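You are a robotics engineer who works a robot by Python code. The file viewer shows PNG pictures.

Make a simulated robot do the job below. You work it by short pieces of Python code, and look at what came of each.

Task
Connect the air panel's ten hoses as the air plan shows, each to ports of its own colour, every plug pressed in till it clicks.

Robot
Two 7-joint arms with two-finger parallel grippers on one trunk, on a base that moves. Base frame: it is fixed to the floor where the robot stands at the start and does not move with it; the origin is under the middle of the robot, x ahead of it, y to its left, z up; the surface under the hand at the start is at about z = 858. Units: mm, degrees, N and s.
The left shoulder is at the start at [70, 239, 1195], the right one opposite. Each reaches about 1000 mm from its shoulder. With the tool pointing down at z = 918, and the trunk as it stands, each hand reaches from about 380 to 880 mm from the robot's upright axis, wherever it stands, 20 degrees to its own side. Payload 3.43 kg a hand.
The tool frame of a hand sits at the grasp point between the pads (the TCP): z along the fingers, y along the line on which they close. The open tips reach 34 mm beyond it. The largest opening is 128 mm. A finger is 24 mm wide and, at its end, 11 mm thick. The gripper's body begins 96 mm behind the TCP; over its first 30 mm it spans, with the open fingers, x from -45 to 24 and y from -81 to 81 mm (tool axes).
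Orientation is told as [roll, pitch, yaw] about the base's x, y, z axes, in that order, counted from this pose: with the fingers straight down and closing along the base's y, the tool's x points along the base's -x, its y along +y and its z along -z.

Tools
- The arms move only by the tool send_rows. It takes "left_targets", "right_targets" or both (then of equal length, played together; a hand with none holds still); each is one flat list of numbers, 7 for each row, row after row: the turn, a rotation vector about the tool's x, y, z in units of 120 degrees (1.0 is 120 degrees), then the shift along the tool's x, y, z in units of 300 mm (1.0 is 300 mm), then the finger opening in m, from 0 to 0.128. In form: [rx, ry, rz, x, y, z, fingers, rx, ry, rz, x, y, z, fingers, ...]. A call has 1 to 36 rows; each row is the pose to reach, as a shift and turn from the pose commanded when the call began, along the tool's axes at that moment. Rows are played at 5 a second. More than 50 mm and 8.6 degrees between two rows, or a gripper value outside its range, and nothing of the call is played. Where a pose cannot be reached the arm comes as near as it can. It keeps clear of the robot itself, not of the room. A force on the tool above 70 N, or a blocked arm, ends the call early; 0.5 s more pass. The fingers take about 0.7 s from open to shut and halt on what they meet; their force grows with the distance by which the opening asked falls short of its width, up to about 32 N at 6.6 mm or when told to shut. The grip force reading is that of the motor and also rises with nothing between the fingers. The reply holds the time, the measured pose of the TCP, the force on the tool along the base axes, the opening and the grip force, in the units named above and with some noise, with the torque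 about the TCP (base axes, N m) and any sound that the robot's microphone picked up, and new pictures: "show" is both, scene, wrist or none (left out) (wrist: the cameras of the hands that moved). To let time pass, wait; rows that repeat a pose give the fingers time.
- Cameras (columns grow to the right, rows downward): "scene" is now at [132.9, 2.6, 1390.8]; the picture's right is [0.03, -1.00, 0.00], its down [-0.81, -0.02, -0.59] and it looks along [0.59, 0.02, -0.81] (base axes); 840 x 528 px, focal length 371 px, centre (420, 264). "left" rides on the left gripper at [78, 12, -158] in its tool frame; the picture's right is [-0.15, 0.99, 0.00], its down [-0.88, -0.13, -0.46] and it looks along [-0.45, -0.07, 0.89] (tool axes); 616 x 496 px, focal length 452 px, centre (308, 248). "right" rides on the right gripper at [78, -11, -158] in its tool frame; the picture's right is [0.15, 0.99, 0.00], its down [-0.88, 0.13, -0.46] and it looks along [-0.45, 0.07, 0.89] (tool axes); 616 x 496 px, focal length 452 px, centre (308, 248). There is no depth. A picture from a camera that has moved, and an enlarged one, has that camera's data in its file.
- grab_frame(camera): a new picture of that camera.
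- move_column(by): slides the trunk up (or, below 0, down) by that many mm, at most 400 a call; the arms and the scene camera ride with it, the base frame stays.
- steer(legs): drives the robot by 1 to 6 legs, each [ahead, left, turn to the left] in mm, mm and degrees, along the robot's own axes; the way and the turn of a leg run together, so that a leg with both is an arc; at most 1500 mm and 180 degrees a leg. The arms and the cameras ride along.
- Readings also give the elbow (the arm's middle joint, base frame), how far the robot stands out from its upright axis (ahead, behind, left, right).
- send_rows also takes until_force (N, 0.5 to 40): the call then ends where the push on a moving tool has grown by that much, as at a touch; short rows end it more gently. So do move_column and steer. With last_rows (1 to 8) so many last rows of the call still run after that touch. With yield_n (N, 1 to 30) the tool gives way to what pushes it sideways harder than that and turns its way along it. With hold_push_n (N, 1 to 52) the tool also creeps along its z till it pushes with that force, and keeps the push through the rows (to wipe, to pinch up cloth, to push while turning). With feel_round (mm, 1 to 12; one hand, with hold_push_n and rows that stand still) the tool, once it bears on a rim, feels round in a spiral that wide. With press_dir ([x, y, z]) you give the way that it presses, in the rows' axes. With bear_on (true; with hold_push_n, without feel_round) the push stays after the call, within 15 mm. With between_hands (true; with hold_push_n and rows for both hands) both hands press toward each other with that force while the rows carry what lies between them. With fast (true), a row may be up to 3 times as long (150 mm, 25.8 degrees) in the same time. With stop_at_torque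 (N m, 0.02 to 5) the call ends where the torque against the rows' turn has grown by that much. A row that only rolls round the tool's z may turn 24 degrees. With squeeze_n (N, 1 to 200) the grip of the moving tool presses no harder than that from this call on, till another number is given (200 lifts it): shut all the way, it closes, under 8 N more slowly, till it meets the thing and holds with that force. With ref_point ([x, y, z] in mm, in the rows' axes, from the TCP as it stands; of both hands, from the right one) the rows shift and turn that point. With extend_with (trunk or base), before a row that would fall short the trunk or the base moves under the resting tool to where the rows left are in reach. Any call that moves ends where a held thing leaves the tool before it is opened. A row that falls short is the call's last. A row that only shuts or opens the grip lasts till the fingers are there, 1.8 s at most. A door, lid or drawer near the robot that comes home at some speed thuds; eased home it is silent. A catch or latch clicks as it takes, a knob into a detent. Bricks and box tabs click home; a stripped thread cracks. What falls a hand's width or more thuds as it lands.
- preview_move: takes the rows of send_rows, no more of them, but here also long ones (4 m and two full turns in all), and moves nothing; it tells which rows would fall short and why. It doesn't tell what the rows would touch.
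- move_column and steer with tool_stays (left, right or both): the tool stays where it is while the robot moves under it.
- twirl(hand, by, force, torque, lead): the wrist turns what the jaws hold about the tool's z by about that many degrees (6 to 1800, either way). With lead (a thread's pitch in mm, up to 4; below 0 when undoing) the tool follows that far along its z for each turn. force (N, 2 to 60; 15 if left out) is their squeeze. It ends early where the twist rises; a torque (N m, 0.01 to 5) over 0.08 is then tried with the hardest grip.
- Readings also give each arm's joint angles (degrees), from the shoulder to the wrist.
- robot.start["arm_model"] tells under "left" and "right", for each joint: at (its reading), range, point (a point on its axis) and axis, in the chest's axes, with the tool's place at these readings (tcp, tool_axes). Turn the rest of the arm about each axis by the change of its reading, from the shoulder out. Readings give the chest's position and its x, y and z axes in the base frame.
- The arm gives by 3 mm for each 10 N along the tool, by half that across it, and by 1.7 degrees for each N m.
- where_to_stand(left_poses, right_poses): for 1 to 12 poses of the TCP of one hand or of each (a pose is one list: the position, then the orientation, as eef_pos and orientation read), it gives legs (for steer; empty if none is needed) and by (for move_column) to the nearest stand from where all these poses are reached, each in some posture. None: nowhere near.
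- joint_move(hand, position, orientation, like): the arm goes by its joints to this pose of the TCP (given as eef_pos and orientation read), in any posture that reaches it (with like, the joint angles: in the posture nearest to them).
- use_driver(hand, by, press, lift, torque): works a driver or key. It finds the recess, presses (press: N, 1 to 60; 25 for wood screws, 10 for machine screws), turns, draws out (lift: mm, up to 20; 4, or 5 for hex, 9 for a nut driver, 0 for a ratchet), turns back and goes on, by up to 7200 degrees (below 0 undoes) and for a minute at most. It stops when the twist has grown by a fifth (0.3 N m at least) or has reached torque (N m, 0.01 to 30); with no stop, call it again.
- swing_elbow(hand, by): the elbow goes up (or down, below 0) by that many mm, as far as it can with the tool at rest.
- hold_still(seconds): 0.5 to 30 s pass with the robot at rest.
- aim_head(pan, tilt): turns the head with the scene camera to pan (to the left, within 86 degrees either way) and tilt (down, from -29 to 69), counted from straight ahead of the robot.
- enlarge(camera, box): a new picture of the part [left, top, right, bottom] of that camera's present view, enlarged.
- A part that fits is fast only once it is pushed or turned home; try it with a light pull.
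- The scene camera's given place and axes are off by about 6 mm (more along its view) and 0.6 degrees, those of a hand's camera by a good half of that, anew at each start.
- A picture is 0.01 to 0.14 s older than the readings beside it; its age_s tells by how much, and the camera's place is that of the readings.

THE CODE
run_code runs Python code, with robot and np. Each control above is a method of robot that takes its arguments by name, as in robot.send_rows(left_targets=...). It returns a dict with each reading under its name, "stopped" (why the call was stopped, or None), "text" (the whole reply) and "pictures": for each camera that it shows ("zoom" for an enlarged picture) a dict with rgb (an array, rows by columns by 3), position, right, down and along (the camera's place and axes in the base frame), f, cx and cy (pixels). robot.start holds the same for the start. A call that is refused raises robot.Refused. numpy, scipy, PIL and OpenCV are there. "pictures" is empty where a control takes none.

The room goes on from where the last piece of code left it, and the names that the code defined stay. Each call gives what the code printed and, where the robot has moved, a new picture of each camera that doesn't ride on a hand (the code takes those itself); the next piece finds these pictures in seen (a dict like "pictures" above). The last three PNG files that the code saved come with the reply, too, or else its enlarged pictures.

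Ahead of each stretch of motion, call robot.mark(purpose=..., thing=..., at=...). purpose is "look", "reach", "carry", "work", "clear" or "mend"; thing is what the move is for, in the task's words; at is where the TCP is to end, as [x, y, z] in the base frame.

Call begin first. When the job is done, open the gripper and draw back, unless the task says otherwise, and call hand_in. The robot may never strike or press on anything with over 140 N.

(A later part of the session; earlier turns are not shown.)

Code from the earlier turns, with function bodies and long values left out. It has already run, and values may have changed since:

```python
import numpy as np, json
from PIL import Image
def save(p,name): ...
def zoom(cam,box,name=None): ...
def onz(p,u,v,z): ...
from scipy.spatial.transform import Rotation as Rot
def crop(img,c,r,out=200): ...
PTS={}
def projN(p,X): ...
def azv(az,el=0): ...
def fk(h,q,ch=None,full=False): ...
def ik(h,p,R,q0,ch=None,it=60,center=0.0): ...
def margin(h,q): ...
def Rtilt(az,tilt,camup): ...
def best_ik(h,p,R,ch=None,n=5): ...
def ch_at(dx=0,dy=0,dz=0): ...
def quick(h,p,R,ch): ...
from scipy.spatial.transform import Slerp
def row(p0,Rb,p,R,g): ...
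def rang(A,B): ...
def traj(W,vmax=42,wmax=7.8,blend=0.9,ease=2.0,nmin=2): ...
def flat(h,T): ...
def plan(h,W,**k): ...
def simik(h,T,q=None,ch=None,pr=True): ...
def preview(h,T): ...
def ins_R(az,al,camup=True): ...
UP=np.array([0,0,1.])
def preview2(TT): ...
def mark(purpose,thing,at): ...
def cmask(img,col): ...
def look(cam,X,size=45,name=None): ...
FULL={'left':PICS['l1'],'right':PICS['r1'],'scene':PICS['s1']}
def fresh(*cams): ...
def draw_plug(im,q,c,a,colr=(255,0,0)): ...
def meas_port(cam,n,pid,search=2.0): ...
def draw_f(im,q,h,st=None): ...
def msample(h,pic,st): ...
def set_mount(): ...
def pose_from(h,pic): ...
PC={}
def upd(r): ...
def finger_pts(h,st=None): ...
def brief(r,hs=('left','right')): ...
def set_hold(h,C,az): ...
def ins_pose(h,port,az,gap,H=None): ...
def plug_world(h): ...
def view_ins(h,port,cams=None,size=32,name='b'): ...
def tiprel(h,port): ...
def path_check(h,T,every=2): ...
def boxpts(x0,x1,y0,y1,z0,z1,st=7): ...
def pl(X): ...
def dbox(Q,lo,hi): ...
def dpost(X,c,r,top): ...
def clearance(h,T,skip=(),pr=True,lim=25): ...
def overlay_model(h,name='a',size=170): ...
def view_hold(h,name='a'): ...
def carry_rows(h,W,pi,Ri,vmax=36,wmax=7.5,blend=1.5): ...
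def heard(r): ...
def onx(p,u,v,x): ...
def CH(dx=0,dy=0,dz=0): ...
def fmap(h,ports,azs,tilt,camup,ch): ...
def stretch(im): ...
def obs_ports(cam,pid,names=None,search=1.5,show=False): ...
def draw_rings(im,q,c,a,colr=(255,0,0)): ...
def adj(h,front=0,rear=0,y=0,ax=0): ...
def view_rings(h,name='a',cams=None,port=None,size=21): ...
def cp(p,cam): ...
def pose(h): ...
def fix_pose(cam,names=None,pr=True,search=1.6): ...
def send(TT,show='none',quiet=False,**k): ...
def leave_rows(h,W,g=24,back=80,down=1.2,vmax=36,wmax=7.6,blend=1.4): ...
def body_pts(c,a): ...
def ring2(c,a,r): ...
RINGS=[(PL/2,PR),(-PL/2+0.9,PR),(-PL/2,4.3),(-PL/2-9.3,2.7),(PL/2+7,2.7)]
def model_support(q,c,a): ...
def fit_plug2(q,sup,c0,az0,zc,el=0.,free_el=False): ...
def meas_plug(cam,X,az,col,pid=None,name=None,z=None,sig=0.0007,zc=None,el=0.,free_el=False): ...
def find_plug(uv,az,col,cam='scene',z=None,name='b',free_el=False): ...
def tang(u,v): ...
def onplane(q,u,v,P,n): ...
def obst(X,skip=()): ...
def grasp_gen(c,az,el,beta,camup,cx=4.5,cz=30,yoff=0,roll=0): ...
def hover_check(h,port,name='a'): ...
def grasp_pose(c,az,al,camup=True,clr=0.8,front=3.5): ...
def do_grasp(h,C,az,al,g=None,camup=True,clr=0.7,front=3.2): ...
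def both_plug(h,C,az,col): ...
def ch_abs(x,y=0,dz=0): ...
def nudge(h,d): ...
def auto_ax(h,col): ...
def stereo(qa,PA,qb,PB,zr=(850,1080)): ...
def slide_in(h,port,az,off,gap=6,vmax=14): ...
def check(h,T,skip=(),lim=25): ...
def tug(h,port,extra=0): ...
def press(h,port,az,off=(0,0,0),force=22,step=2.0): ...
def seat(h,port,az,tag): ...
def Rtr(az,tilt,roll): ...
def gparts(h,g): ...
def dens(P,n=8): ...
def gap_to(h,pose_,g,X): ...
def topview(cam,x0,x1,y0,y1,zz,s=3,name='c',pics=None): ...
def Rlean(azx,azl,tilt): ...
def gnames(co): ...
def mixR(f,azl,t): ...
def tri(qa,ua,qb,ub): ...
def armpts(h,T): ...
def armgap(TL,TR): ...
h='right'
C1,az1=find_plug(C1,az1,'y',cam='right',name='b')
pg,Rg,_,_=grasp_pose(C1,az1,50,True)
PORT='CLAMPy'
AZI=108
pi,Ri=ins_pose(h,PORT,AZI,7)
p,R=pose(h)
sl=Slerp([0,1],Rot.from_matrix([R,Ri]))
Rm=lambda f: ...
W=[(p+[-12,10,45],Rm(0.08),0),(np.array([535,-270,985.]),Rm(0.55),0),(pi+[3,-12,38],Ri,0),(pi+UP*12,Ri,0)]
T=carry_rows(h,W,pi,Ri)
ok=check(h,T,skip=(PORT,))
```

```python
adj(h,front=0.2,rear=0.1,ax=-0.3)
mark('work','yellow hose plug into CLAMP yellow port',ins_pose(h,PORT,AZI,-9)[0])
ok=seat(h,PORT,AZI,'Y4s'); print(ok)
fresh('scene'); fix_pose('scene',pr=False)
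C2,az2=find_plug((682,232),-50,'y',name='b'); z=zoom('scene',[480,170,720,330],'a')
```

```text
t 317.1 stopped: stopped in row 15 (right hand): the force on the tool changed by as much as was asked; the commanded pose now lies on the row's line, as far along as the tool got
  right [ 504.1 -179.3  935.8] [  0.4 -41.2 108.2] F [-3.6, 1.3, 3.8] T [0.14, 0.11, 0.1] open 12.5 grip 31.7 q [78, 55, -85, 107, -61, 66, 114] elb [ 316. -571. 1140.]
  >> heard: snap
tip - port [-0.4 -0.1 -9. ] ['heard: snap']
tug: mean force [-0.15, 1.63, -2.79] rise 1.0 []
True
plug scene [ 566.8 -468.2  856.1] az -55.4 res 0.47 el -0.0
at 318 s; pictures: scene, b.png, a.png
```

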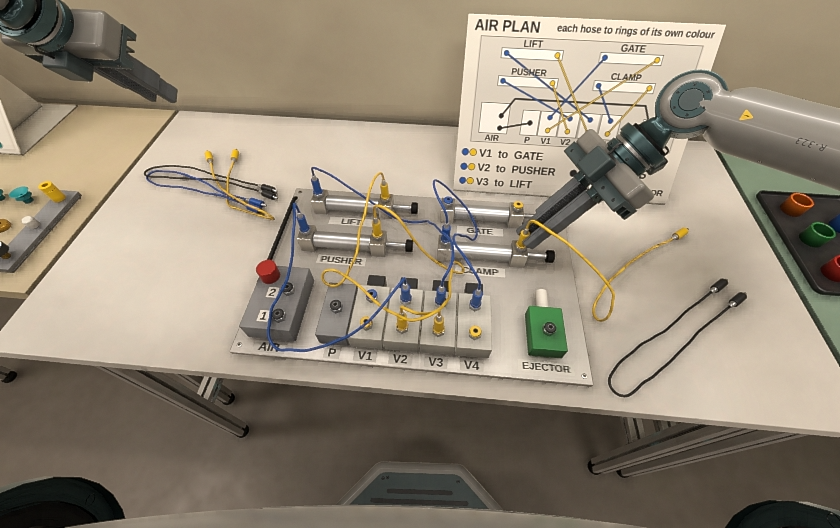

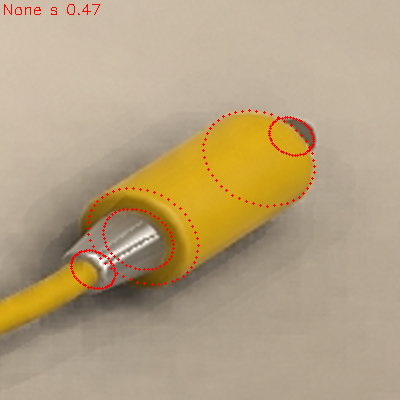

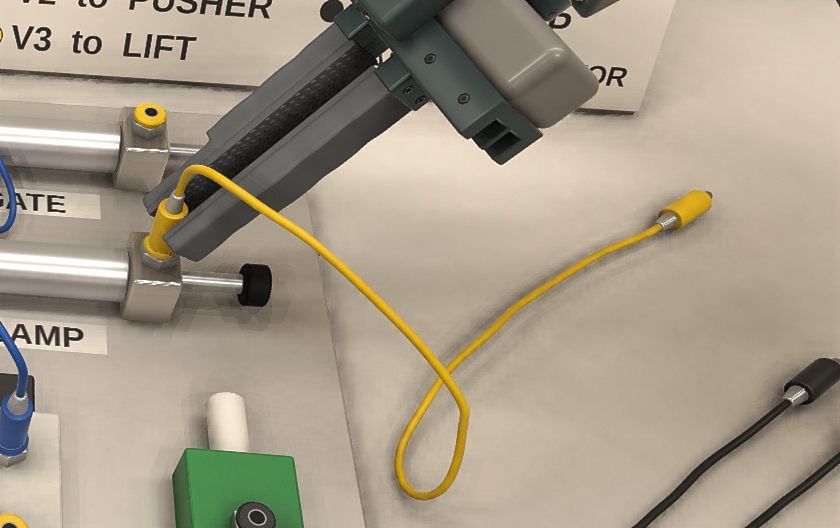

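```python
pg,Rg,_,_=grasp_pose(C2,az2,50,True); p,R=pose(h)
sl=Slerp([0,1],Rot.from_matrix([R,Rg])); Rm=lambda f: sl(f).as_matrix()
W=[(np.array([535,-340,1015.]),Rm(0.5),25),(pg+UP*65+[-3,5,0],Rm(0.95),25),(pg+UP*32,Rg,25)]
T=leave_rows(h,W,g=23,back=70); ok=check(h,T,skip=(PORT,)); print(ok)
if ok:
    mark('reach','yellow hose plug',pg)
    r=send({h:T}); fresh('scene')
    C2,az2=find_plug(C2,az2,'y',cam=h,name='b')
```

```text
n 19 err 0.0 worst 17 [95, 56, -120, 123, -142, 98, 130] end [95, 56, -120, 123, -142, 98, 130]
  clear: [(10.6, 'fing', 'CLAMPblk', 0), (16.2, 'fing', 'CLAMProd', 0), (16.9, 'fing', 'CLAMPcyl', 0)]
   every row is in reach
True
t 322.3 stopped: None
  right [ 556.5 -451.9  915.4] [ -0.3  50.4 124.6] F [0.0, -0.4, 0.3] T [-0.03, 0.05, -0.02] open 24.7 grip 0.0 q [89, 58, -111, 124, -144, 102, 125] elb [ 300. -589. 1176.]
plug right [ 565.8 -467.5  856.1] az -56.3 res 0.27 el 0.0
at 322 s; pictures: scene, b.png
```

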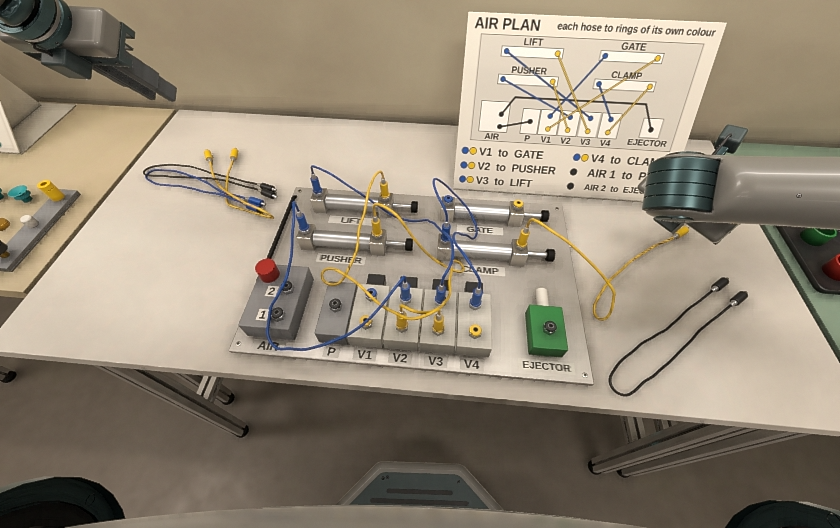

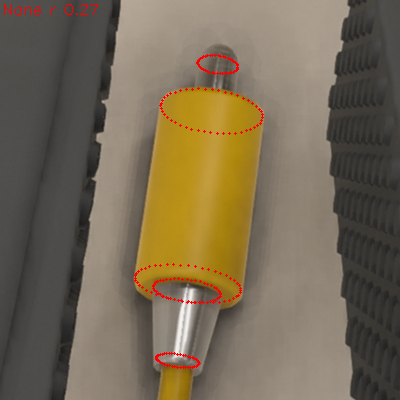

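```python
mark('reach','yellow hose plug',grasp_pose(C2,az2,50,True)[0])
r=do_grasp(h,C2,az2,50,camup=True)
auto_ax(h,'y'); view_rings(h,'a',cams=[h])
PORT='V4y'
for AZI in (90,100,110,120):
    pi,Ri=ins_pose(h,PORT,AZI,7); p,R=pose(h)
    sl=Slerp([0,1],Rot.from_matrix([R,Ri])); Rm=lambda f: sl(f).as_matrix()
    W=[(p+[-12,10,55],Rm(0.1),0),(np.array([440,-290,1020.]),Rm(0.65),0),(pi+[12,-35,52],Ri,0),(pi+UP*14,Ri,0)]
    T=carry_rows(h,W,pi,Ri); print(AZI); ok=check(h,T+[ins_pose(h,PORT,AZI,-14)+(0,)],skip=(PORT,)); print(ok)
```

```text
t 324.2 stopped: None
  right [ 554.8 -450.9  880.9] [  0.2  49.5 123.8] F [-0.9, 0.1, -0.1] T [0.01, 0.01, -0.01] open 12.4 grip 32.2 q [86, 57, -112, 122, -146, 100, 128] elb [ 306. -583. 1161.]
target [ 554.6 -450.6  881.1] [  0.   50.  123.7]
hold [-5.84, 0.0, 31.6] angle 40.5
axial offset 0.20 [0.1 0.2 0.2 0.3 0.2]
px/mm 14.285714285714286
90
n 21 err 19.3 worst 1 [119, 60, -126, 143, -78, 36, 160] end [47, 53, -57, 143, -100, 67, 171]
  clear: [(0.9, 'fing', 'archV4b', 16), (5.9, 'fing', 'valves', 20), (8.3, 'fing', 'table', 0), (17.8, 'fing', 'V4b', 20), (21.1, 'fing', 'archV3y', 17)]
   right hand would fall short: row 16, 17, 18, 19, 20, 21 (row 16: joint 4 at its end (1 is at the shoulder); short by 32.0 mm and 3.0 degrees; the last pose is in reach with the trunk moved by 50.0 mm; with extend_with the robot looks for a place from which the rows are in reach)
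False
100
n 20 err 0.2 worst 3 [107, 52, -122, 141, -82, 31, 157] end [97, 53, -117, 140, -90, 34, 159]
  clear: [(-0.3, 'fing', 'archV4b', 19), (5.9, 'fing', 'valves', 19), (8.7, 'fing', 'table', 0), (16.4, 'fing', 'V4b', 19), (19.6, 'fing', 'archV3y', 16)]
   every row is in reach
True
110
n 20 err 0.0 worst 8 [80, 54, -88, 136, -76, 55, 145] end [73, 54, -86, 135, -81, 56, 144]
  clear: [(-5.2, 'fing', 'archV4b', 19), (5.9, 'fing', 'valves', 19), (8.7, 'fing', 'table', 0), (12.1, 'fing', 'V4b', 19), (16.8, 'fing', 'archV3y', 16)]
   every row is in reach
True
120
n 20 err 0.0 worst 11 [82, 61, -92, 125, -131, 104, 118] end [71, 50, -82, 130, -75, 63, 132]
  clear: [(-10.3, 'fing', 'archV4b', 19), (5.9, 'fing', 'valves', 19), (7.7, 'fing', 'V4b', 19), (8.6, 'fing', 'table', 0), (13.9, 'fing', 'archV3y', 16)]
   every row is in reach
False
at 324 s; pictures: scene, a.png
```

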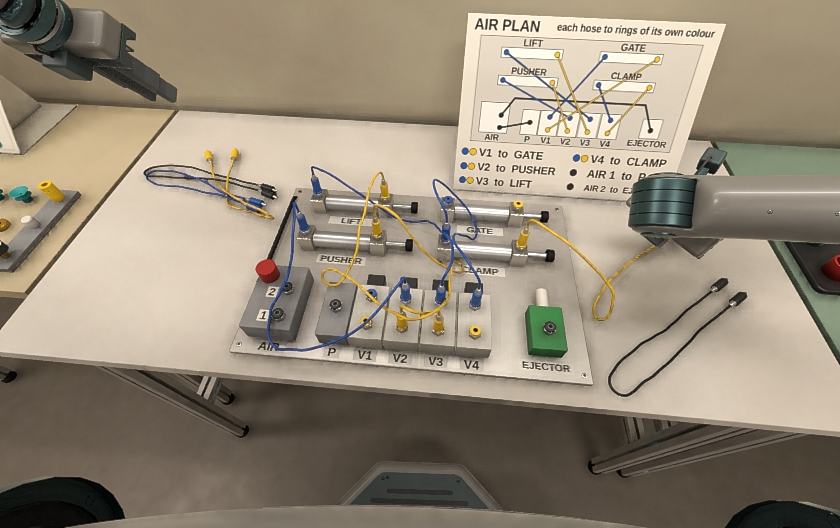

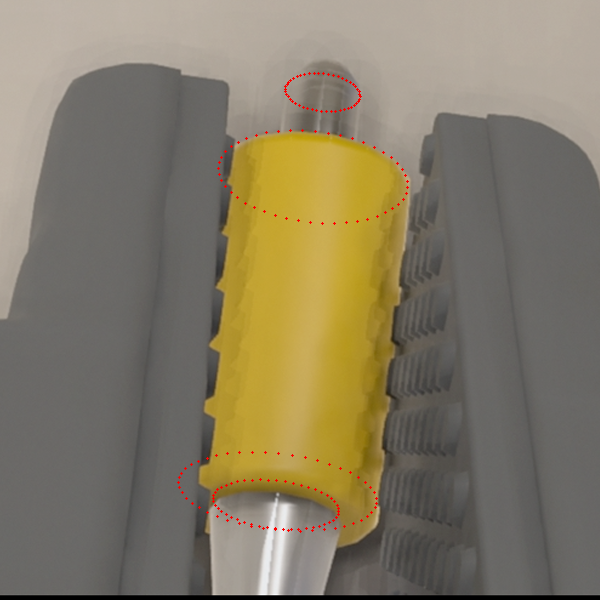

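```python
AZI=104
pi,Ri=ins_pose(h,PORT,AZI,8); p,R=pose(h)
sl=Slerp([0,1],Rot.from_matrix([R,Ri])); Rm=lambda f: sl(f).as_matrix()
W=[(p+[-12,10,55],Rm(0.1),0),(np.array([440,-290,1020.]),Rm(0.65),0),(pi+[8,-35,50],Ri,0),(pi+UP*14,Ri,0)]
T=carry_rows(h,W,pi,Ri,vmax=32); ok=check(h,T,skip=(PORT,)); print(ok)
if ok:
    mark('carry','yellow hose plug to V4 yellow port',pi)
    r=send({h:T}); hover_check(h,PORT)
```

```text
n 20 err 0.0 worst 5 [102, 53, -115, 139, -77, 37, 150] end [97, 54, -112, 139, -81, 39, 151]
  clear: [(-0.9, 'fing', 'archV4b', 19), (7.8, 'fing', 'table', 0), (18.5, 'fing', 'archV3y', 17), (18.7, 'fing', 'V4b', 18)]
   every row is in reach
True
t 328.7 stopped: None
  right [343.5 -95.5 950. ] [ -0.1 -39.9 104.1] F [0.0, 0.0, -1.1] T [-0.03, -0.04, -0.02] open 12.4 grip 32.1 q [79, 56, -90, 140, -85, 52, 155] elb [ 311. -574. 1142.]
fix right [ 0.9  0.2 -0.5] [-0.02, -0.0, -0.01] ['V1y', 'V4y'] res 0.6
tip - port [-0.1  0.1  5.7]
px/mm 14.285714285714286
at 329 s; pictures: scene, a.png
```

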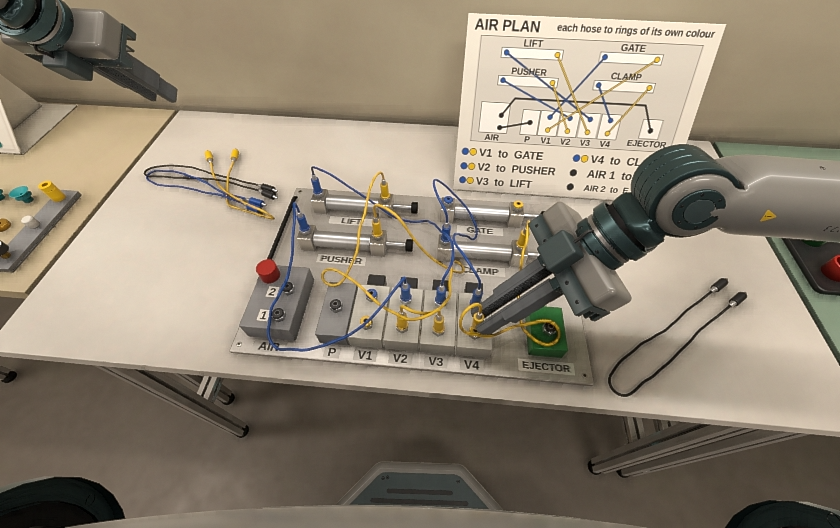

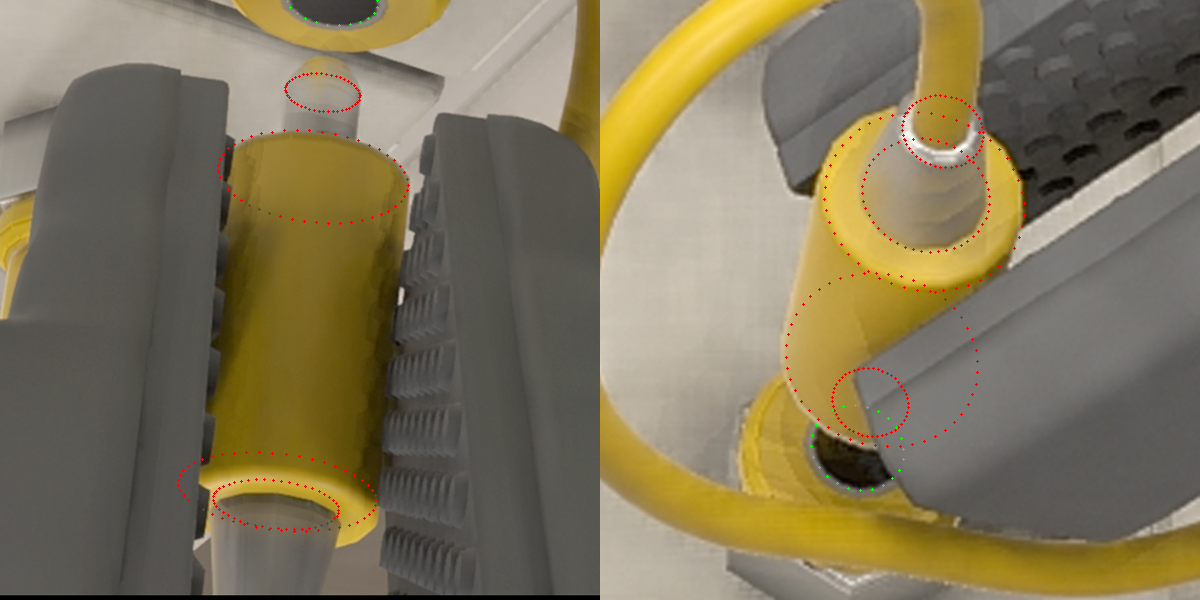

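```python
mark('work','yellow hose plug into V4 yellow port',ins_pose(h,PORT,AZI,-9)[0])
ok=seat(h,PORT,AZI,'Y4l'); print(ok)
fresh('scene'); fix_pose('scene',pr=False)
z=zoom('scene',[420,200,640,380],'a'); save(FULL['right'],'b.png')
```

```text
t 331.8 stopped: stopped in row 13 (right hand): the force on the tool changed by as much as was asked; the commanded pose now lies on the row's line, as far along as the tool got
  right [345.  -96.9 934.4] [  0.2 -41.2 104. ] F [-2.9, -1.6, 3.2] T [-0.01, 0.12, 0.07] open 12.4 grip 32.1 q [76, 56, -91, 139, -86, 50, 152] elb [ 306. -577. 1137.]
  >> heard: snap
tip - port [ 0.  -0.6 -8.8] ['heard: snap']
tug: mean force [-0.73, -0.33, -4.18] rise -0.8 []
True
at 333 s; pictures: scene, a.png, b.png
```

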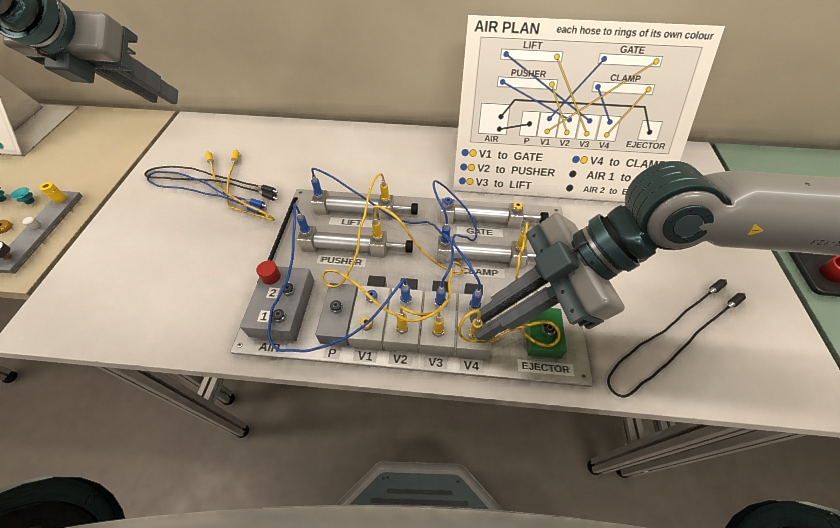

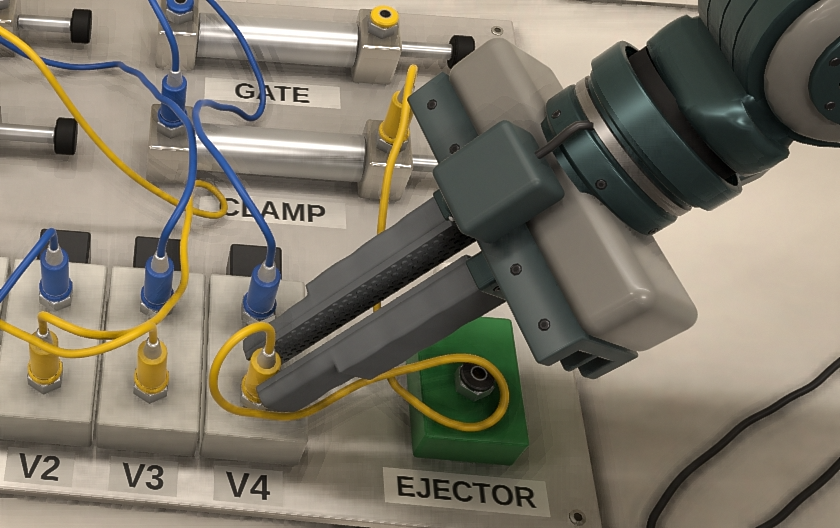

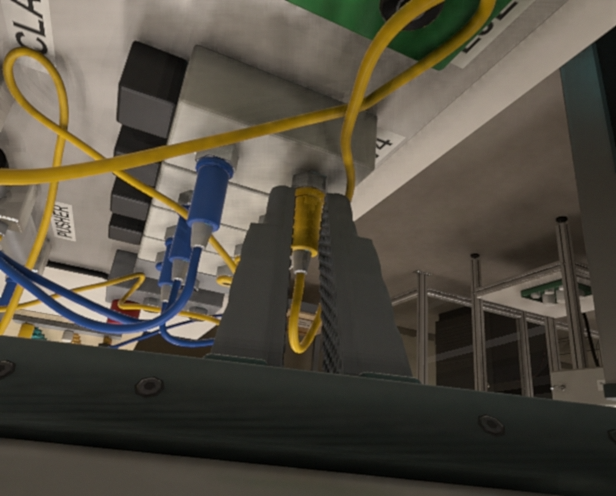

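```python
Ka,kaz=find_plug((718,286),-53,'k',name='a')
Kb,kbz=find_plug((737,299),-53,'k',name='b')
Yb,ybz=find_plug((235,156),0,'y',name='c')
Ya,yaz=find_plug((208,157),10,'y',name='d')
ims=[np.array(Image.open(n+'.png')) for n in 'abcd']; Image.fromarray(np.hstack(ims)).save('a.png')
import os
for n in 'bcd': os.remove(n+'.png')
pose('left'); save(FULL['left'],'b.png')
```

```text
plug scene [ 454.2 -490.3  856.1] az -53.8 res 0.53 el -0.0
plug scene [ 428.  -508.5  856.1] az -55.1 res 0.27 el 0.0
plug scene [760.4 422.6 856.1] az 9.4 res 0.33 el -0.0
plug scene [754.4 477.3 856.1] az 27.7 res 0.76 el -0.0
at 333 s; pictures: a.png, b.png
```

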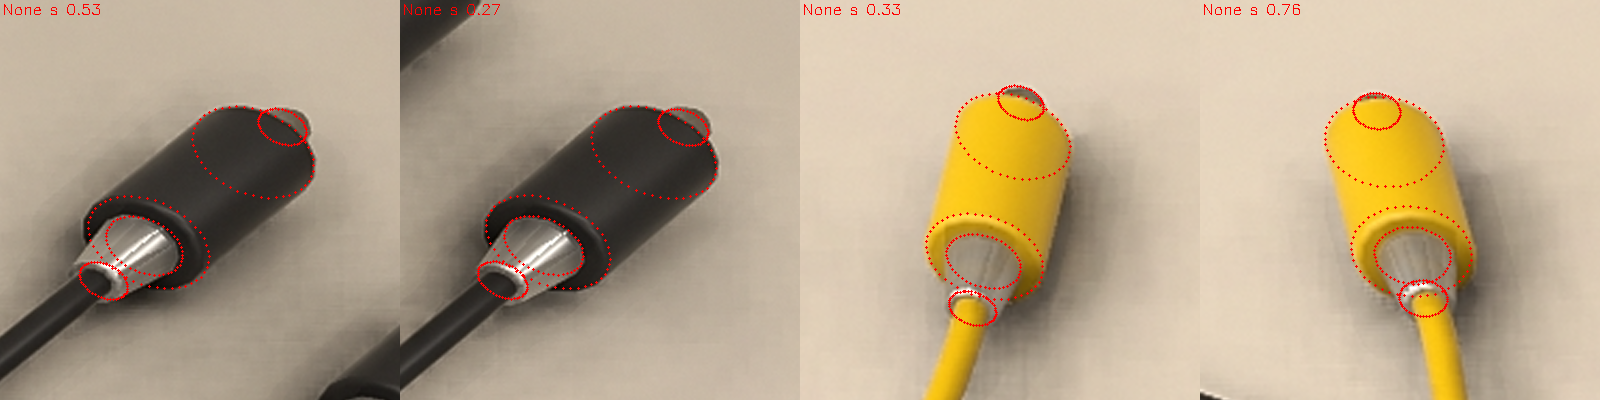

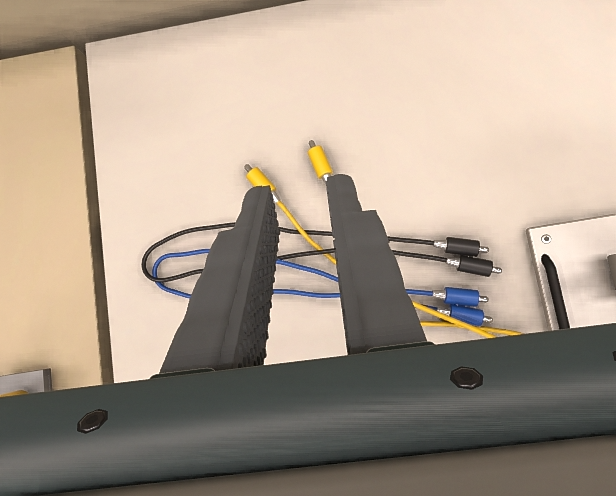

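```python
hr='right'
for nm,C,az in (('Ka',Ka,kaz),('Kb',Kb,kbz)):
  for al,cu in ((50,True),(44,True),(44,False)):
    pg_,Rg_,ct,at=grasp_pose(C,az,al,cu)
    T=plan(hr,[(pg_+UP*100,Rg_,22),(pg_,Rg_,22)]); q,e,m=simik(hr,T,pr=False)
    H_=dict(c=ct,a=at); out=[]
    for port,azi in (('EJ',100),('EJ',120),('A2',125),('A2',90),('A2',60)):
        pi_,Ri_=ins_pose(hr,port,azi,0,H_); T2=traj([(pg_,Rg_,0),(pi_+UP*100,Ri_,0),(pi_,Ri_,0)]); q2,e2,m2=simik(hr,T2,q=q,pr=False); out.append((port,azi,round(e2),round(margin(hr,q2)),int(q2[3]),int(q2[6])))
    print(nm,al,cu,round(e),round(m),q.round().astype(int).tolist(),'\n    ',out)
```

```text
Ka 50 True 10 1 [84, 68, -118, 139, -155, 104, 132] 
     [('EJ', 100, 0, 8, 135, 138), ('EJ', 120, 0, 17, 127, 118), ('A2', 125, 0, 30, 99, 141), ('A2', 90, 24, 1, 119, 171), ('A2', 60, 74, 1, 128, 171)]
Ka 44 True 0 1 [85, 71, -114, 138, -149, 99, 128] 
     [('EJ', 100, 0, 11, 133, 129), ('EJ', 120, 0, 20, 123, 111), ('A2', 125, 0, 32, 98, 137), ('A2', 90, 16, 1, 121, 171), ('A2', 60, 60, 1, 130, 171)]
Ka 44 False 107 1 [12, -9, 48, 143, -163, 98, 171] 
     [('EJ', 100, 300, 1, 143, 171), ('EJ', 120, 310, 1, 143, 171), ('A2', 125, 325, 1, 115, 171), ('A2', 90, 354, 1, 135, 171), ('A2', 60, 380, 1, 143, 171)]
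Kb 50 True 22 1 [83, 72, -119, 141, -157, 105, 132] 
     [('EJ', 100, 6, 8, 135, 138), ('EJ', 120, 4, 17, 127, 118), ('A2', 125, 7, 30, 99, 141), ('A2', 90, 26, 1, 119, 171), ('A2', 60, 77, 1, 128, 171)]
Kb 44 True 12 1 [82, 75, -113, 140, -151, 99, 127] 
     [('EJ', 100, 0, 11, 133, 129), ('EJ', 120, 0, 20, 123, 112), ('A2', 125, 0, 32, 98, 136), ('A2', 90, 18, 1, 121, 171), ('A2', 60, 62, 1, 130, 171)]
Kb 44 False 99 1 [11, -7, 51, 143, -163, 99, 171] 
     [('EJ', 100, 300, 1, 143, 171), ('EJ', 120, 309, 1, 143, 171), ('A2', 125, 326, 1, 115, 171), ('A2', 90, 354, 1, 135, 171), ('A2', 60, 380, 1, 143, 171)]
at 333 s; pictures: none, as the robot has not moved
```

```python
h='right'; ALK=45
pg,Rg,_,_=grasp_pose(Ka,kaz,ALK,True); p,R=pose(h)
sl=Slerp([0,1],Rot.from_matrix([R,Rg])); Rm=lambda f: sl(f).as_matrix()
W=[(np.array([420,-330,1000.]),Rm(0.4),22),(pg+UP*58+[0,15,0],Rm(0.92),21.5),(pg+UP*32,Rg,21.5)]
TR=leave_rows(h,W,g=21,back=75); okr=check(h,TR,skip=('V4y',))
pgl,Rgl,_,_=grasp_pose(Yb,ybz,50,True)
TL=plan('left',[(pgl+[-15,0,85],Rgl,25),(pgl+UP*32,Rgl,25)],vmax=24,blend=1.2); okl=check('left',TL)
print(okr,okl)
if okr and okl:
    mark('reach','black hose plug',pg)
    r=send({'left':TL,'right':TR}); fresh('scene'); fix_pose('scene',pr=False)
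    Ka,kaz=find_plug(Ka,kaz,'k',cam='right',name='b'); z=zoom('scene',[430,220,630,380],'a')
```

```text
n 19 err 0.1 worst 4 [97, 72, -114, 140, -133, 99, 126] end [94, 71, -119, 140, -145, 101, 128]
  clear: [(-5.7, 'fing', 'archV4b', 0), (9.1, 'fing', 'valves', 0), (12.9, 'fing', 'V4b', 0)]
   every row is in reach
n 10 err 0.0 worst 17 [80, 58, -96, 99, -147, 52, 75] end [80, 58, -96, 99, -147, 52, 75]
  clear: []
   every row is in reach
True True
t 337.5 stopped: None
  left [739.6 418.1 913.8] [   0.3   49.9 -170.4] F [-0.4, -0.2, -0.5] T [-0.03, -0.03, 0.01] open 24.6 grip 0.0 q [89, 57, -109, 100, -148, 50, 82] elb [ 306.  583. 1182.]
  right [ 445.1 -474.6  914.5] [ -0.4  44.7 126.1] F [0.3, -0.5, -0.2] T [-0.01, -0.03, 0.01] open 21.7 grip 0.0 q [82, 73, -105, 141, -147, 103, 124] elb [ 205. -638. 1167.]
plug right [ 447.2 -477.9  856.1] az -53.7 res 6.03 el -0.0
at 338 s; pictures: scene, b.png, a.png
```

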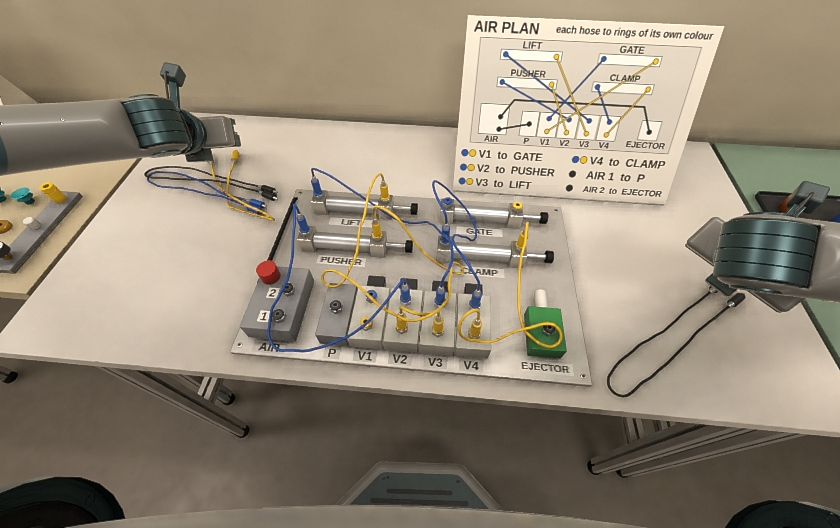

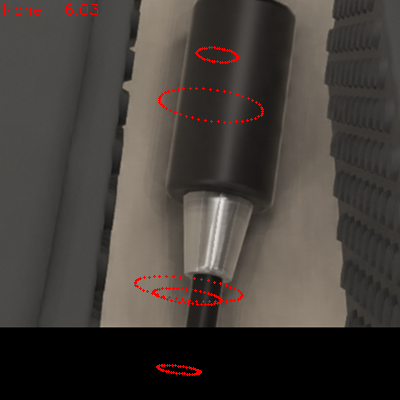

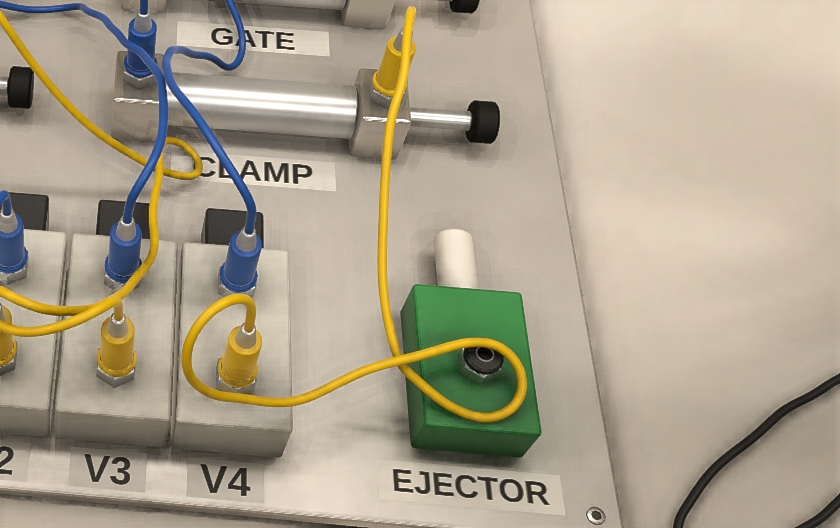

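```python
print(RINGS)
def overlay(cams,C,az,el=0,name='b',size=21,gam=0.6):
    ims=[]
    for cam in cams:
        z=look(cam,C,size); q=cp(z,cam); dist=(C-q['position'])@q['along']; u=projN(q,C); rr=size*q['f']/dist; N=600
        im=crop(np.clip((z['rgb']/255.)**gam*255,0,255).astype(np.uint8),u,rr,N)
        q2=dict(q); k=N/(2*rr); q2['f']=q['f']*k; q2['cx']=(q['cx']-0.5-(u[0]-rr))*k; q2['cy']=(q['cy']-0.5-(u[1]-rr))*k
        draw_rings(im,q2,C,azv(az,el)); ims.append(im)
    Image.fromarray(np.hstack(ims)).save(name+'.png')
Ka=np.array([454.2,-490.3,856.1]); kaz=-53.8
overlay(['right'],Ka,kaz)
```

```text
[(12.65, 6.78), (-11.75, 6.78), (-12.65, 4.3), (-21.950000000000003, 2.7), (19.65, 2.7)]
at 338 s; pictures: b.png
```

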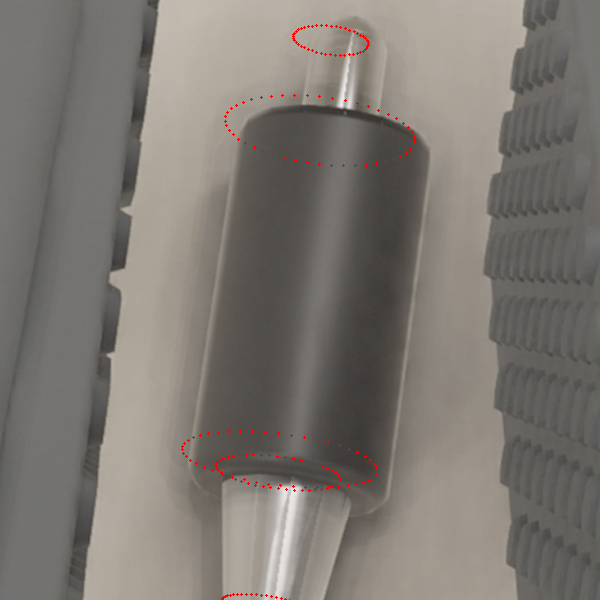

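```python
def shift_px(cam,C,du,dv,ppm=14.29):
    q=cp(FULL[cam],cam); dist=(C-q['position'])@q['along']; u=projN(q,C)+np.array([du,dv])/ppm*q['f']/dist; return onz(q,*u,C[2])
Ka=shift_px('right',Ka,15,14); print(Ka)
h='right'
mark('reach','black hose plug',grasp_pose(Ka,kaz,ALK,True)[0])
r=do_grasp(h,Ka,kaz,ALK,camup=True)
auto_ax(h,'k'); view_rings(h,'a',cams=[h])
```

```text
[ 452.8 -490.3  856.1]
t 339.7 stopped: None
  right [ 441.9 -476.3  882.1] [  0.1  45.1 126.3] F [0.5, 0.3, -0.6] T [0.02, 0.03, -0.05] open 12.6 grip 31.9 q [77, 72, -107, 139, -151, 102, 126] elb [ 210. -635. 1154.]
target [ 441.9 -475.4  882.5] [ -0.   45.  126.2]
hold [-5.74, 0.0, 31.72] angle 44.9
axial offset -0.05 [-0.1 -0.1 -0.  -0.1 -0. ]
px/mm 14.285714285714286
at 340 s; pictures: scene, a.png
```

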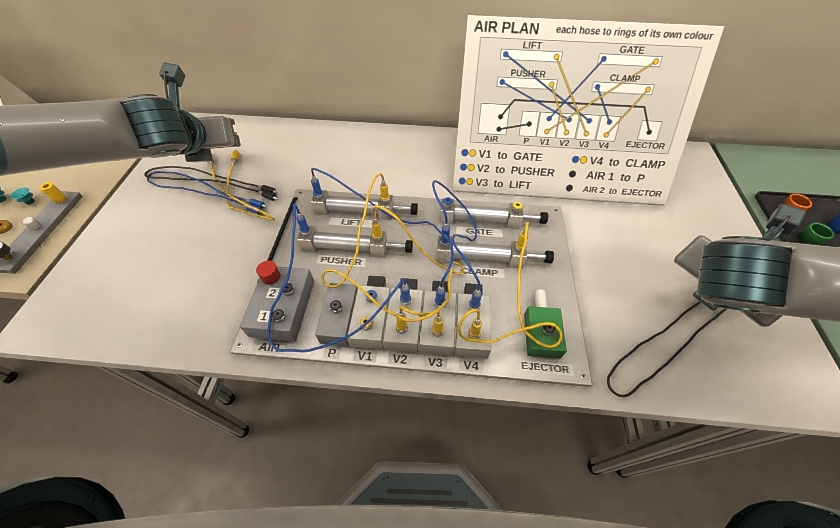

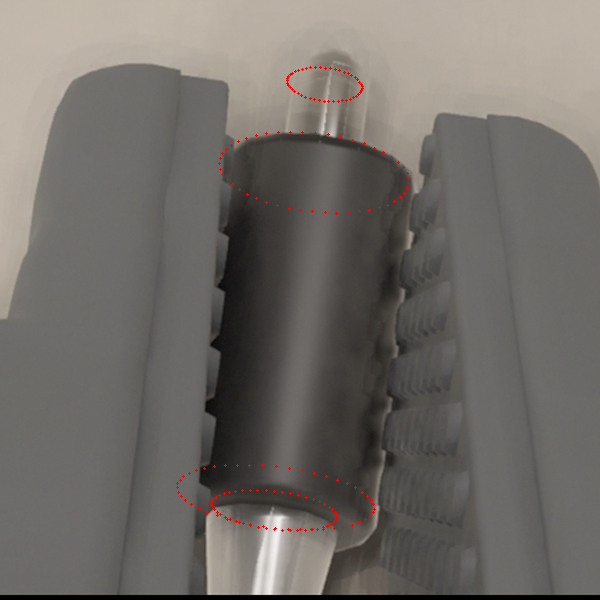

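```python
PORT='EJ'; AZI=112
pi,Ri=ins_pose(h,PORT,AZI,52); pi=pi+[4,-14,0]; p,R=pose(h)
sl=Slerp([0,1],Rot.from_matrix([R,Ri])); Rm=lambda f: sl(f).as_matrix()
W=[(p+[0,8,45],Rm(0.15),0),(np.array([410,-350,985.]),Rm(0.65),0),(pi,Ri,0)]
T=plan(h,W,vmax=32,wmax=7.5,blend=1.5); ok=check(h,T,skip=(PORT,)); print(ok)
if ok:
    mark('carry','black hose plug to the EJECTOR port',ins_pose(h,PORT,AZI,6)[0])
    r=send({h:T}); fresh('scene'); fix_pose('scene',pr=False); fix_pose(h); print(tiprel(h,PORT))
    za=look(h,PTS[PORT]+UP*15,55,'a'); zb=look('scene',PTS[PORT]+UP*15,50,'b'); qa=cp(za,h); qb=cp(zb,'scene')
```

```text
n 15 err 0.1 worst 6 [68, 72, -93, 138, -150, 103, 122] end [49, 67, -48, 128, -62, 77, 123]
  clear: [(5.9, 'fing', 'table', 0)]
   every row is in reach
True
t 343.2 stopped: None
  right [ 363.6 -218.2  990.4] [  0.1 -45.2 111.8] F [-0.2, -0.7, -0.2] T [0.03, -0.01, 0.02] open 12.5 grip 32.4 q [85, 72, -90, 129, -54, 64, 114] elb [ 213. -638. 1183.]
no fix right
[  3.9 -14.   53.1]
at 343 s; pictures: scene, a.png, b.png
```

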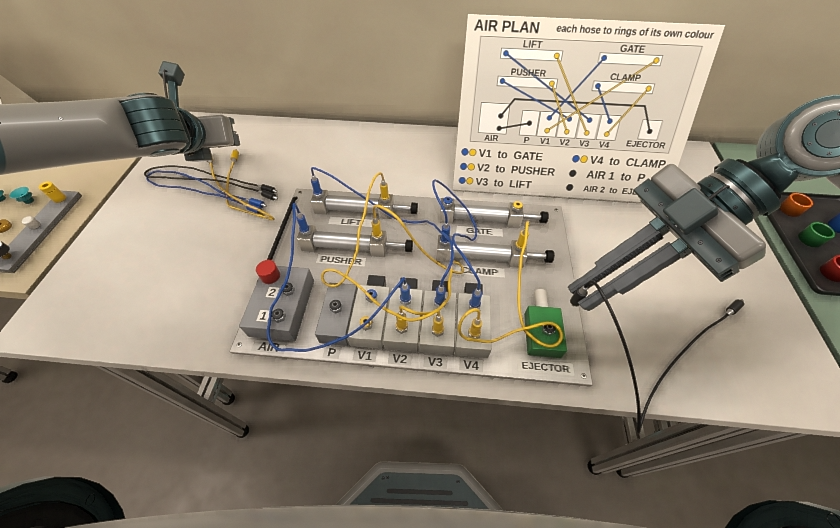

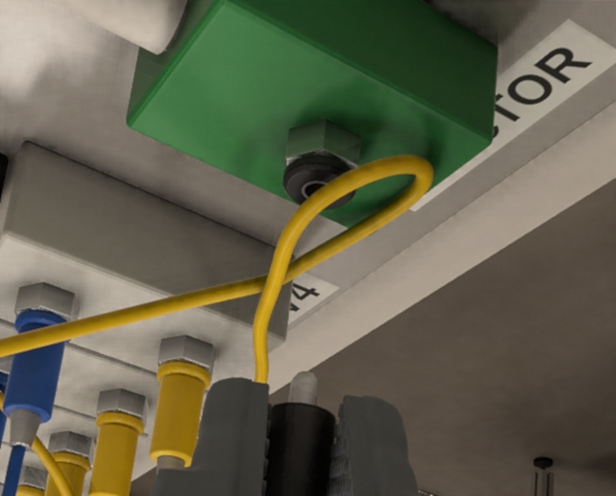

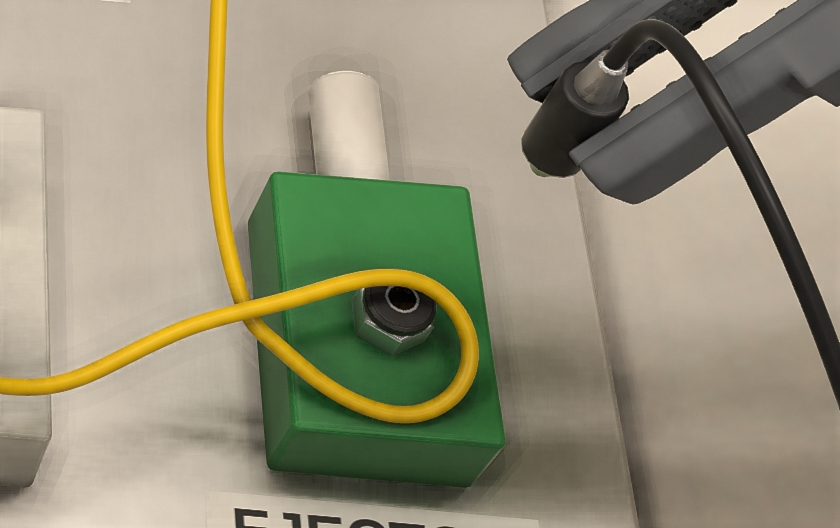

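```python
PB=[(60,383),(130,355),(200,322),(260,307),(320,291),(360,279),(400,276),(430,285),(456,308),(470,345),(464,382),(445,405),(410,414),(370,406),(330,387),(290,358),(255,325),(230,265),(218,190)]
PA1=[(262,380),(260,340),(266,305),(277,275),(290,238),(305,213),(330,194),(360,177),(390,166),(415,164),(425,176)]
PA2=[(425,176),(418,191),(395,209),(360,232),(325,252),(290,272),(250,289),(200,299),(140,313)]
L1=stereo(qb,PB[:10],qa,PA1,zr=(885,960)); L2=stereo(qb,PB[10:],qa,PA2,zr=(870,960))
print((np.vstack([L1,L2])-PTS['EJ']).round(0))
```

```text
(60, 383) [322.2 -95.  904. ] miss px 3.9
(130, 355) [ 329.5 -111.7  904.2] miss px 0.3
(200, 322) [ 336.9 -128.   907.3] miss px 0.5
(260, 307) [ 342.2 -143.1  905.1] miss px 0.3
(320, 291) [ 346.5 -157.6  905.5] miss px 0.5
(360, 279) [ 349.6 -167.3  906.2] miss px 0.3
(400, 276) [ 351.3 -177.3  904.9] miss px 0.3
(430, 285) [ 350.1 -184.7  902.9] miss px 0.7
(456, 308) [ 345.9 -191.   899.8] miss px 0.6
(470, 345) [ 338.9 -194.5  894.8] miss px 1.1
(464, 382) [ 329.3 -191.2  895. ] miss px 0.4
(445, 405) [ 326.3 -188.2  888.4] miss px 0.6
(410, 414) [ 324.1 -179.8  887.7] miss px 0.4
(370, 406) [ 325.5 -170.5  888.5] miss px 0.8
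(330, 387) [ 329.  -161.1  890.8] miss px 1.0
(290, 358) [ 334.3 -151.5  894.7] miss px 0.3
(255, 325) [ 340.7 -143.2  898.6] miss px 0.9
(230, 265) [ 352.6 -137.3  905.7] miss px 0.6
(218, 190) [ 367.9 -134.5  914.2] miss px 0.8
[[-27.  85.   7.]
 [-20.  68.   7.]
 [-13.  52.  10.]
 [ -7.  37.   8.]
 [ -3.  22.   8.]
 [  0.  12.   9.]
 [  2.   2.   7.]
 [  1.  -5.   6.]
 [ -3. -11.   2.]
 [-11. -15.  -3.]
 [-20. -12.  -2.]
 [-23.  -9.  -9.]
 [-25.  -0. -10.]
 [-24.   9.  -9.]
 [-20.  19.  -7.]
 [-15.  28.  -3.]
 [ -9.  36.   1.]
 [  3.  42.   8.]
 [ 18.  45.  17.]]
at 343 s; pictures: none, as the robot has not moved
```

```python
LOOP=np.vstack([L1,L2])
h='left'; PC.pop(h,None); pose(h)
Yb,ybz=find_plug(Yb,ybz,'y',cam='left',name='b'); save(FULL['left'],'a.png')
```

```text
plug left [759.8 422.2 856.1] az 10.0 res 0.28 el 0.0
at 343 s; pictures: b.png, a.png
```

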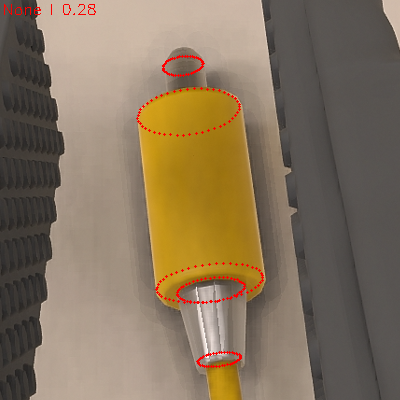

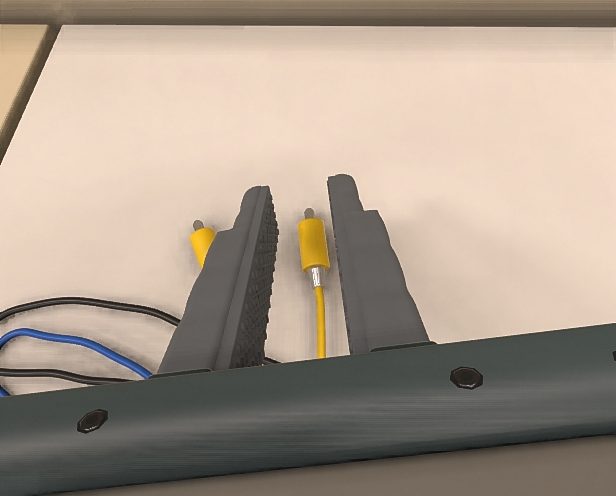

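```python
mark('reach','yellow hose plug',grasp_pose(Yb,ybz,50,True)[0])
r=do_grasp(h,Yb,ybz,50,camup=True)
auto_ax(h,'y'); view_rings(h,'b',cams=[h])
p,R=pose(h)
W=[(p+[-5,-3,50],R,0),(np.array([735,385,1030.]),Rtilt(0,55,True),0),(np.array([735,350,1150.]),Rtilt(-10,62,True),0)]
T=plan(h,W,vmax=24,blend=1.5); ok=check(h,T)
if ok:
    mark('carry','yellow hose out of the heap',T[-1][0])
    r=send({h:T}); fresh('scene'); z=zoom('scene',[90,60,350,280],'a')
```

```text
t 345.1 stopped: None
  left [740.2 418.7 881.1] [  -0.4   50.3 -170.3] F [0.3, 0.3, 0.4] T [-0.02, -0.01, -0.01] open 12.3 grip 32.3 q [84, 56, -108, 98, -153, 49, 85] elb [ 311.  577. 1167.]
target [739.9 418.7 881.1] [   0.   50. -170.]
hold [-6.27, 0.0, 31.52] angle 39.7
axial offset 0.05 [-0.   0.1  0.1  0.   0. ]
px/mm 14.285714285714286
n 14 err 0.1 worst 12 [87, 55, -112, 97, -152, 48, 87] end [106, 62, -103, 108, -130, 43, 57]
  clear: [(6.8, 'fing', 'table', 0)]
   every row is in reach
t 348.5 stopped: None
  left [ 736.6  351.5 1149.4] [  0.3  62.1 169.9] F [0.0, 0.3, 0.1] T [-0.02, 0.0, -0.04] open 12.3 grip 31.5 q [107, 62, -103, 109, -130, 43, 57] elb [ 268.  604. 1261.]
at 349 s; pictures: scene, b.png, a.png
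```

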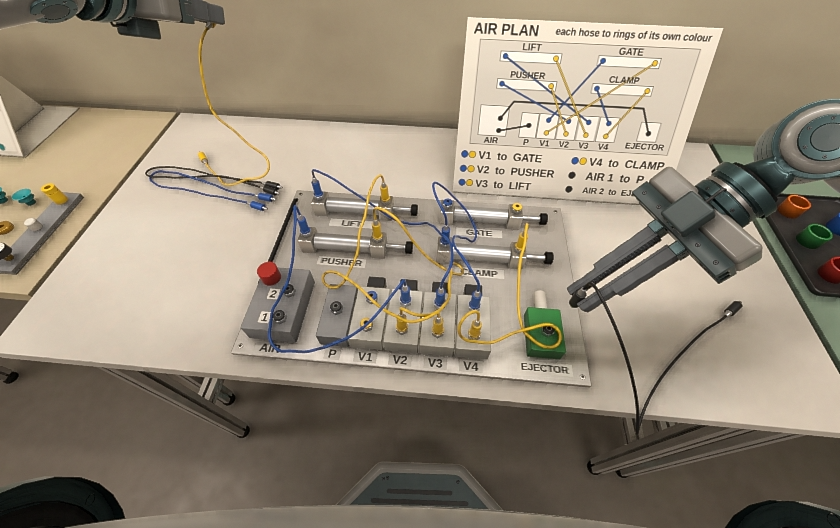

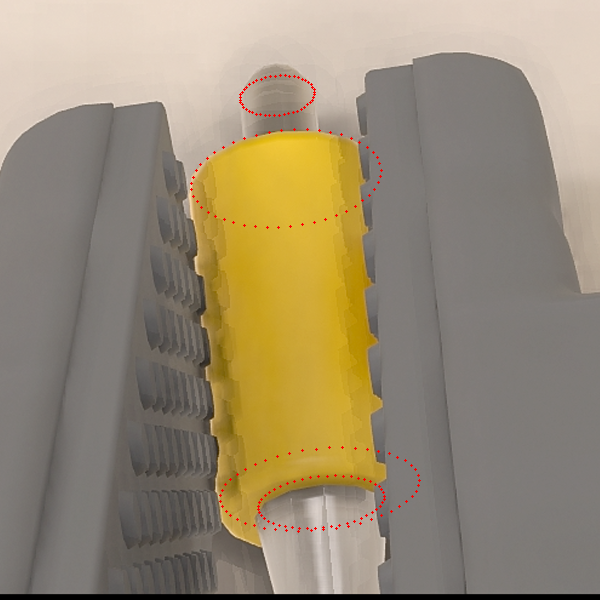

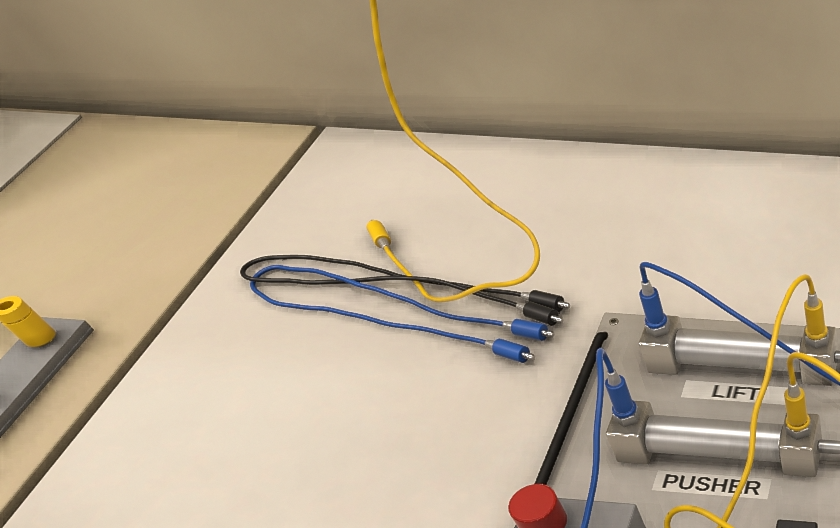

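```python
W=[(np.array([720,385,1290.]),Rtr(-20,68,-30),0),(np.array([690,420,1430.]),Rtr(-30,72,-65),0)]
T=plan(h,W,vmax=24,blend=1.5); ok=check(h,T)
if ok:
    mark('carry','yellow hose out of the heap',T[-1][0])
    r=send({h:T}); fresh('scene'); z=zoom('scene',[40,20,340,260],'a')
```

```text
n 15 err 0.0 worst 36 [105, 63, -100, 108, -128, 43, 55] end [114, 64, -76, 84, -75, 55, 59]
  clear: []
   every row is in reach
t 352.6 stopped: None
  left [ 689.8  419.2 1431.2] [  70.3   23.6 -127.7] F [-0.4, 0.3, -0.1] T [0.03, -0.01, 0.01] open 12.3 grip 31.7 q [123, 65, -88, 86, -71, 51, 59] elb [ 222.  613. 1314.]
at 354 s; pictures: scene, a.png
```

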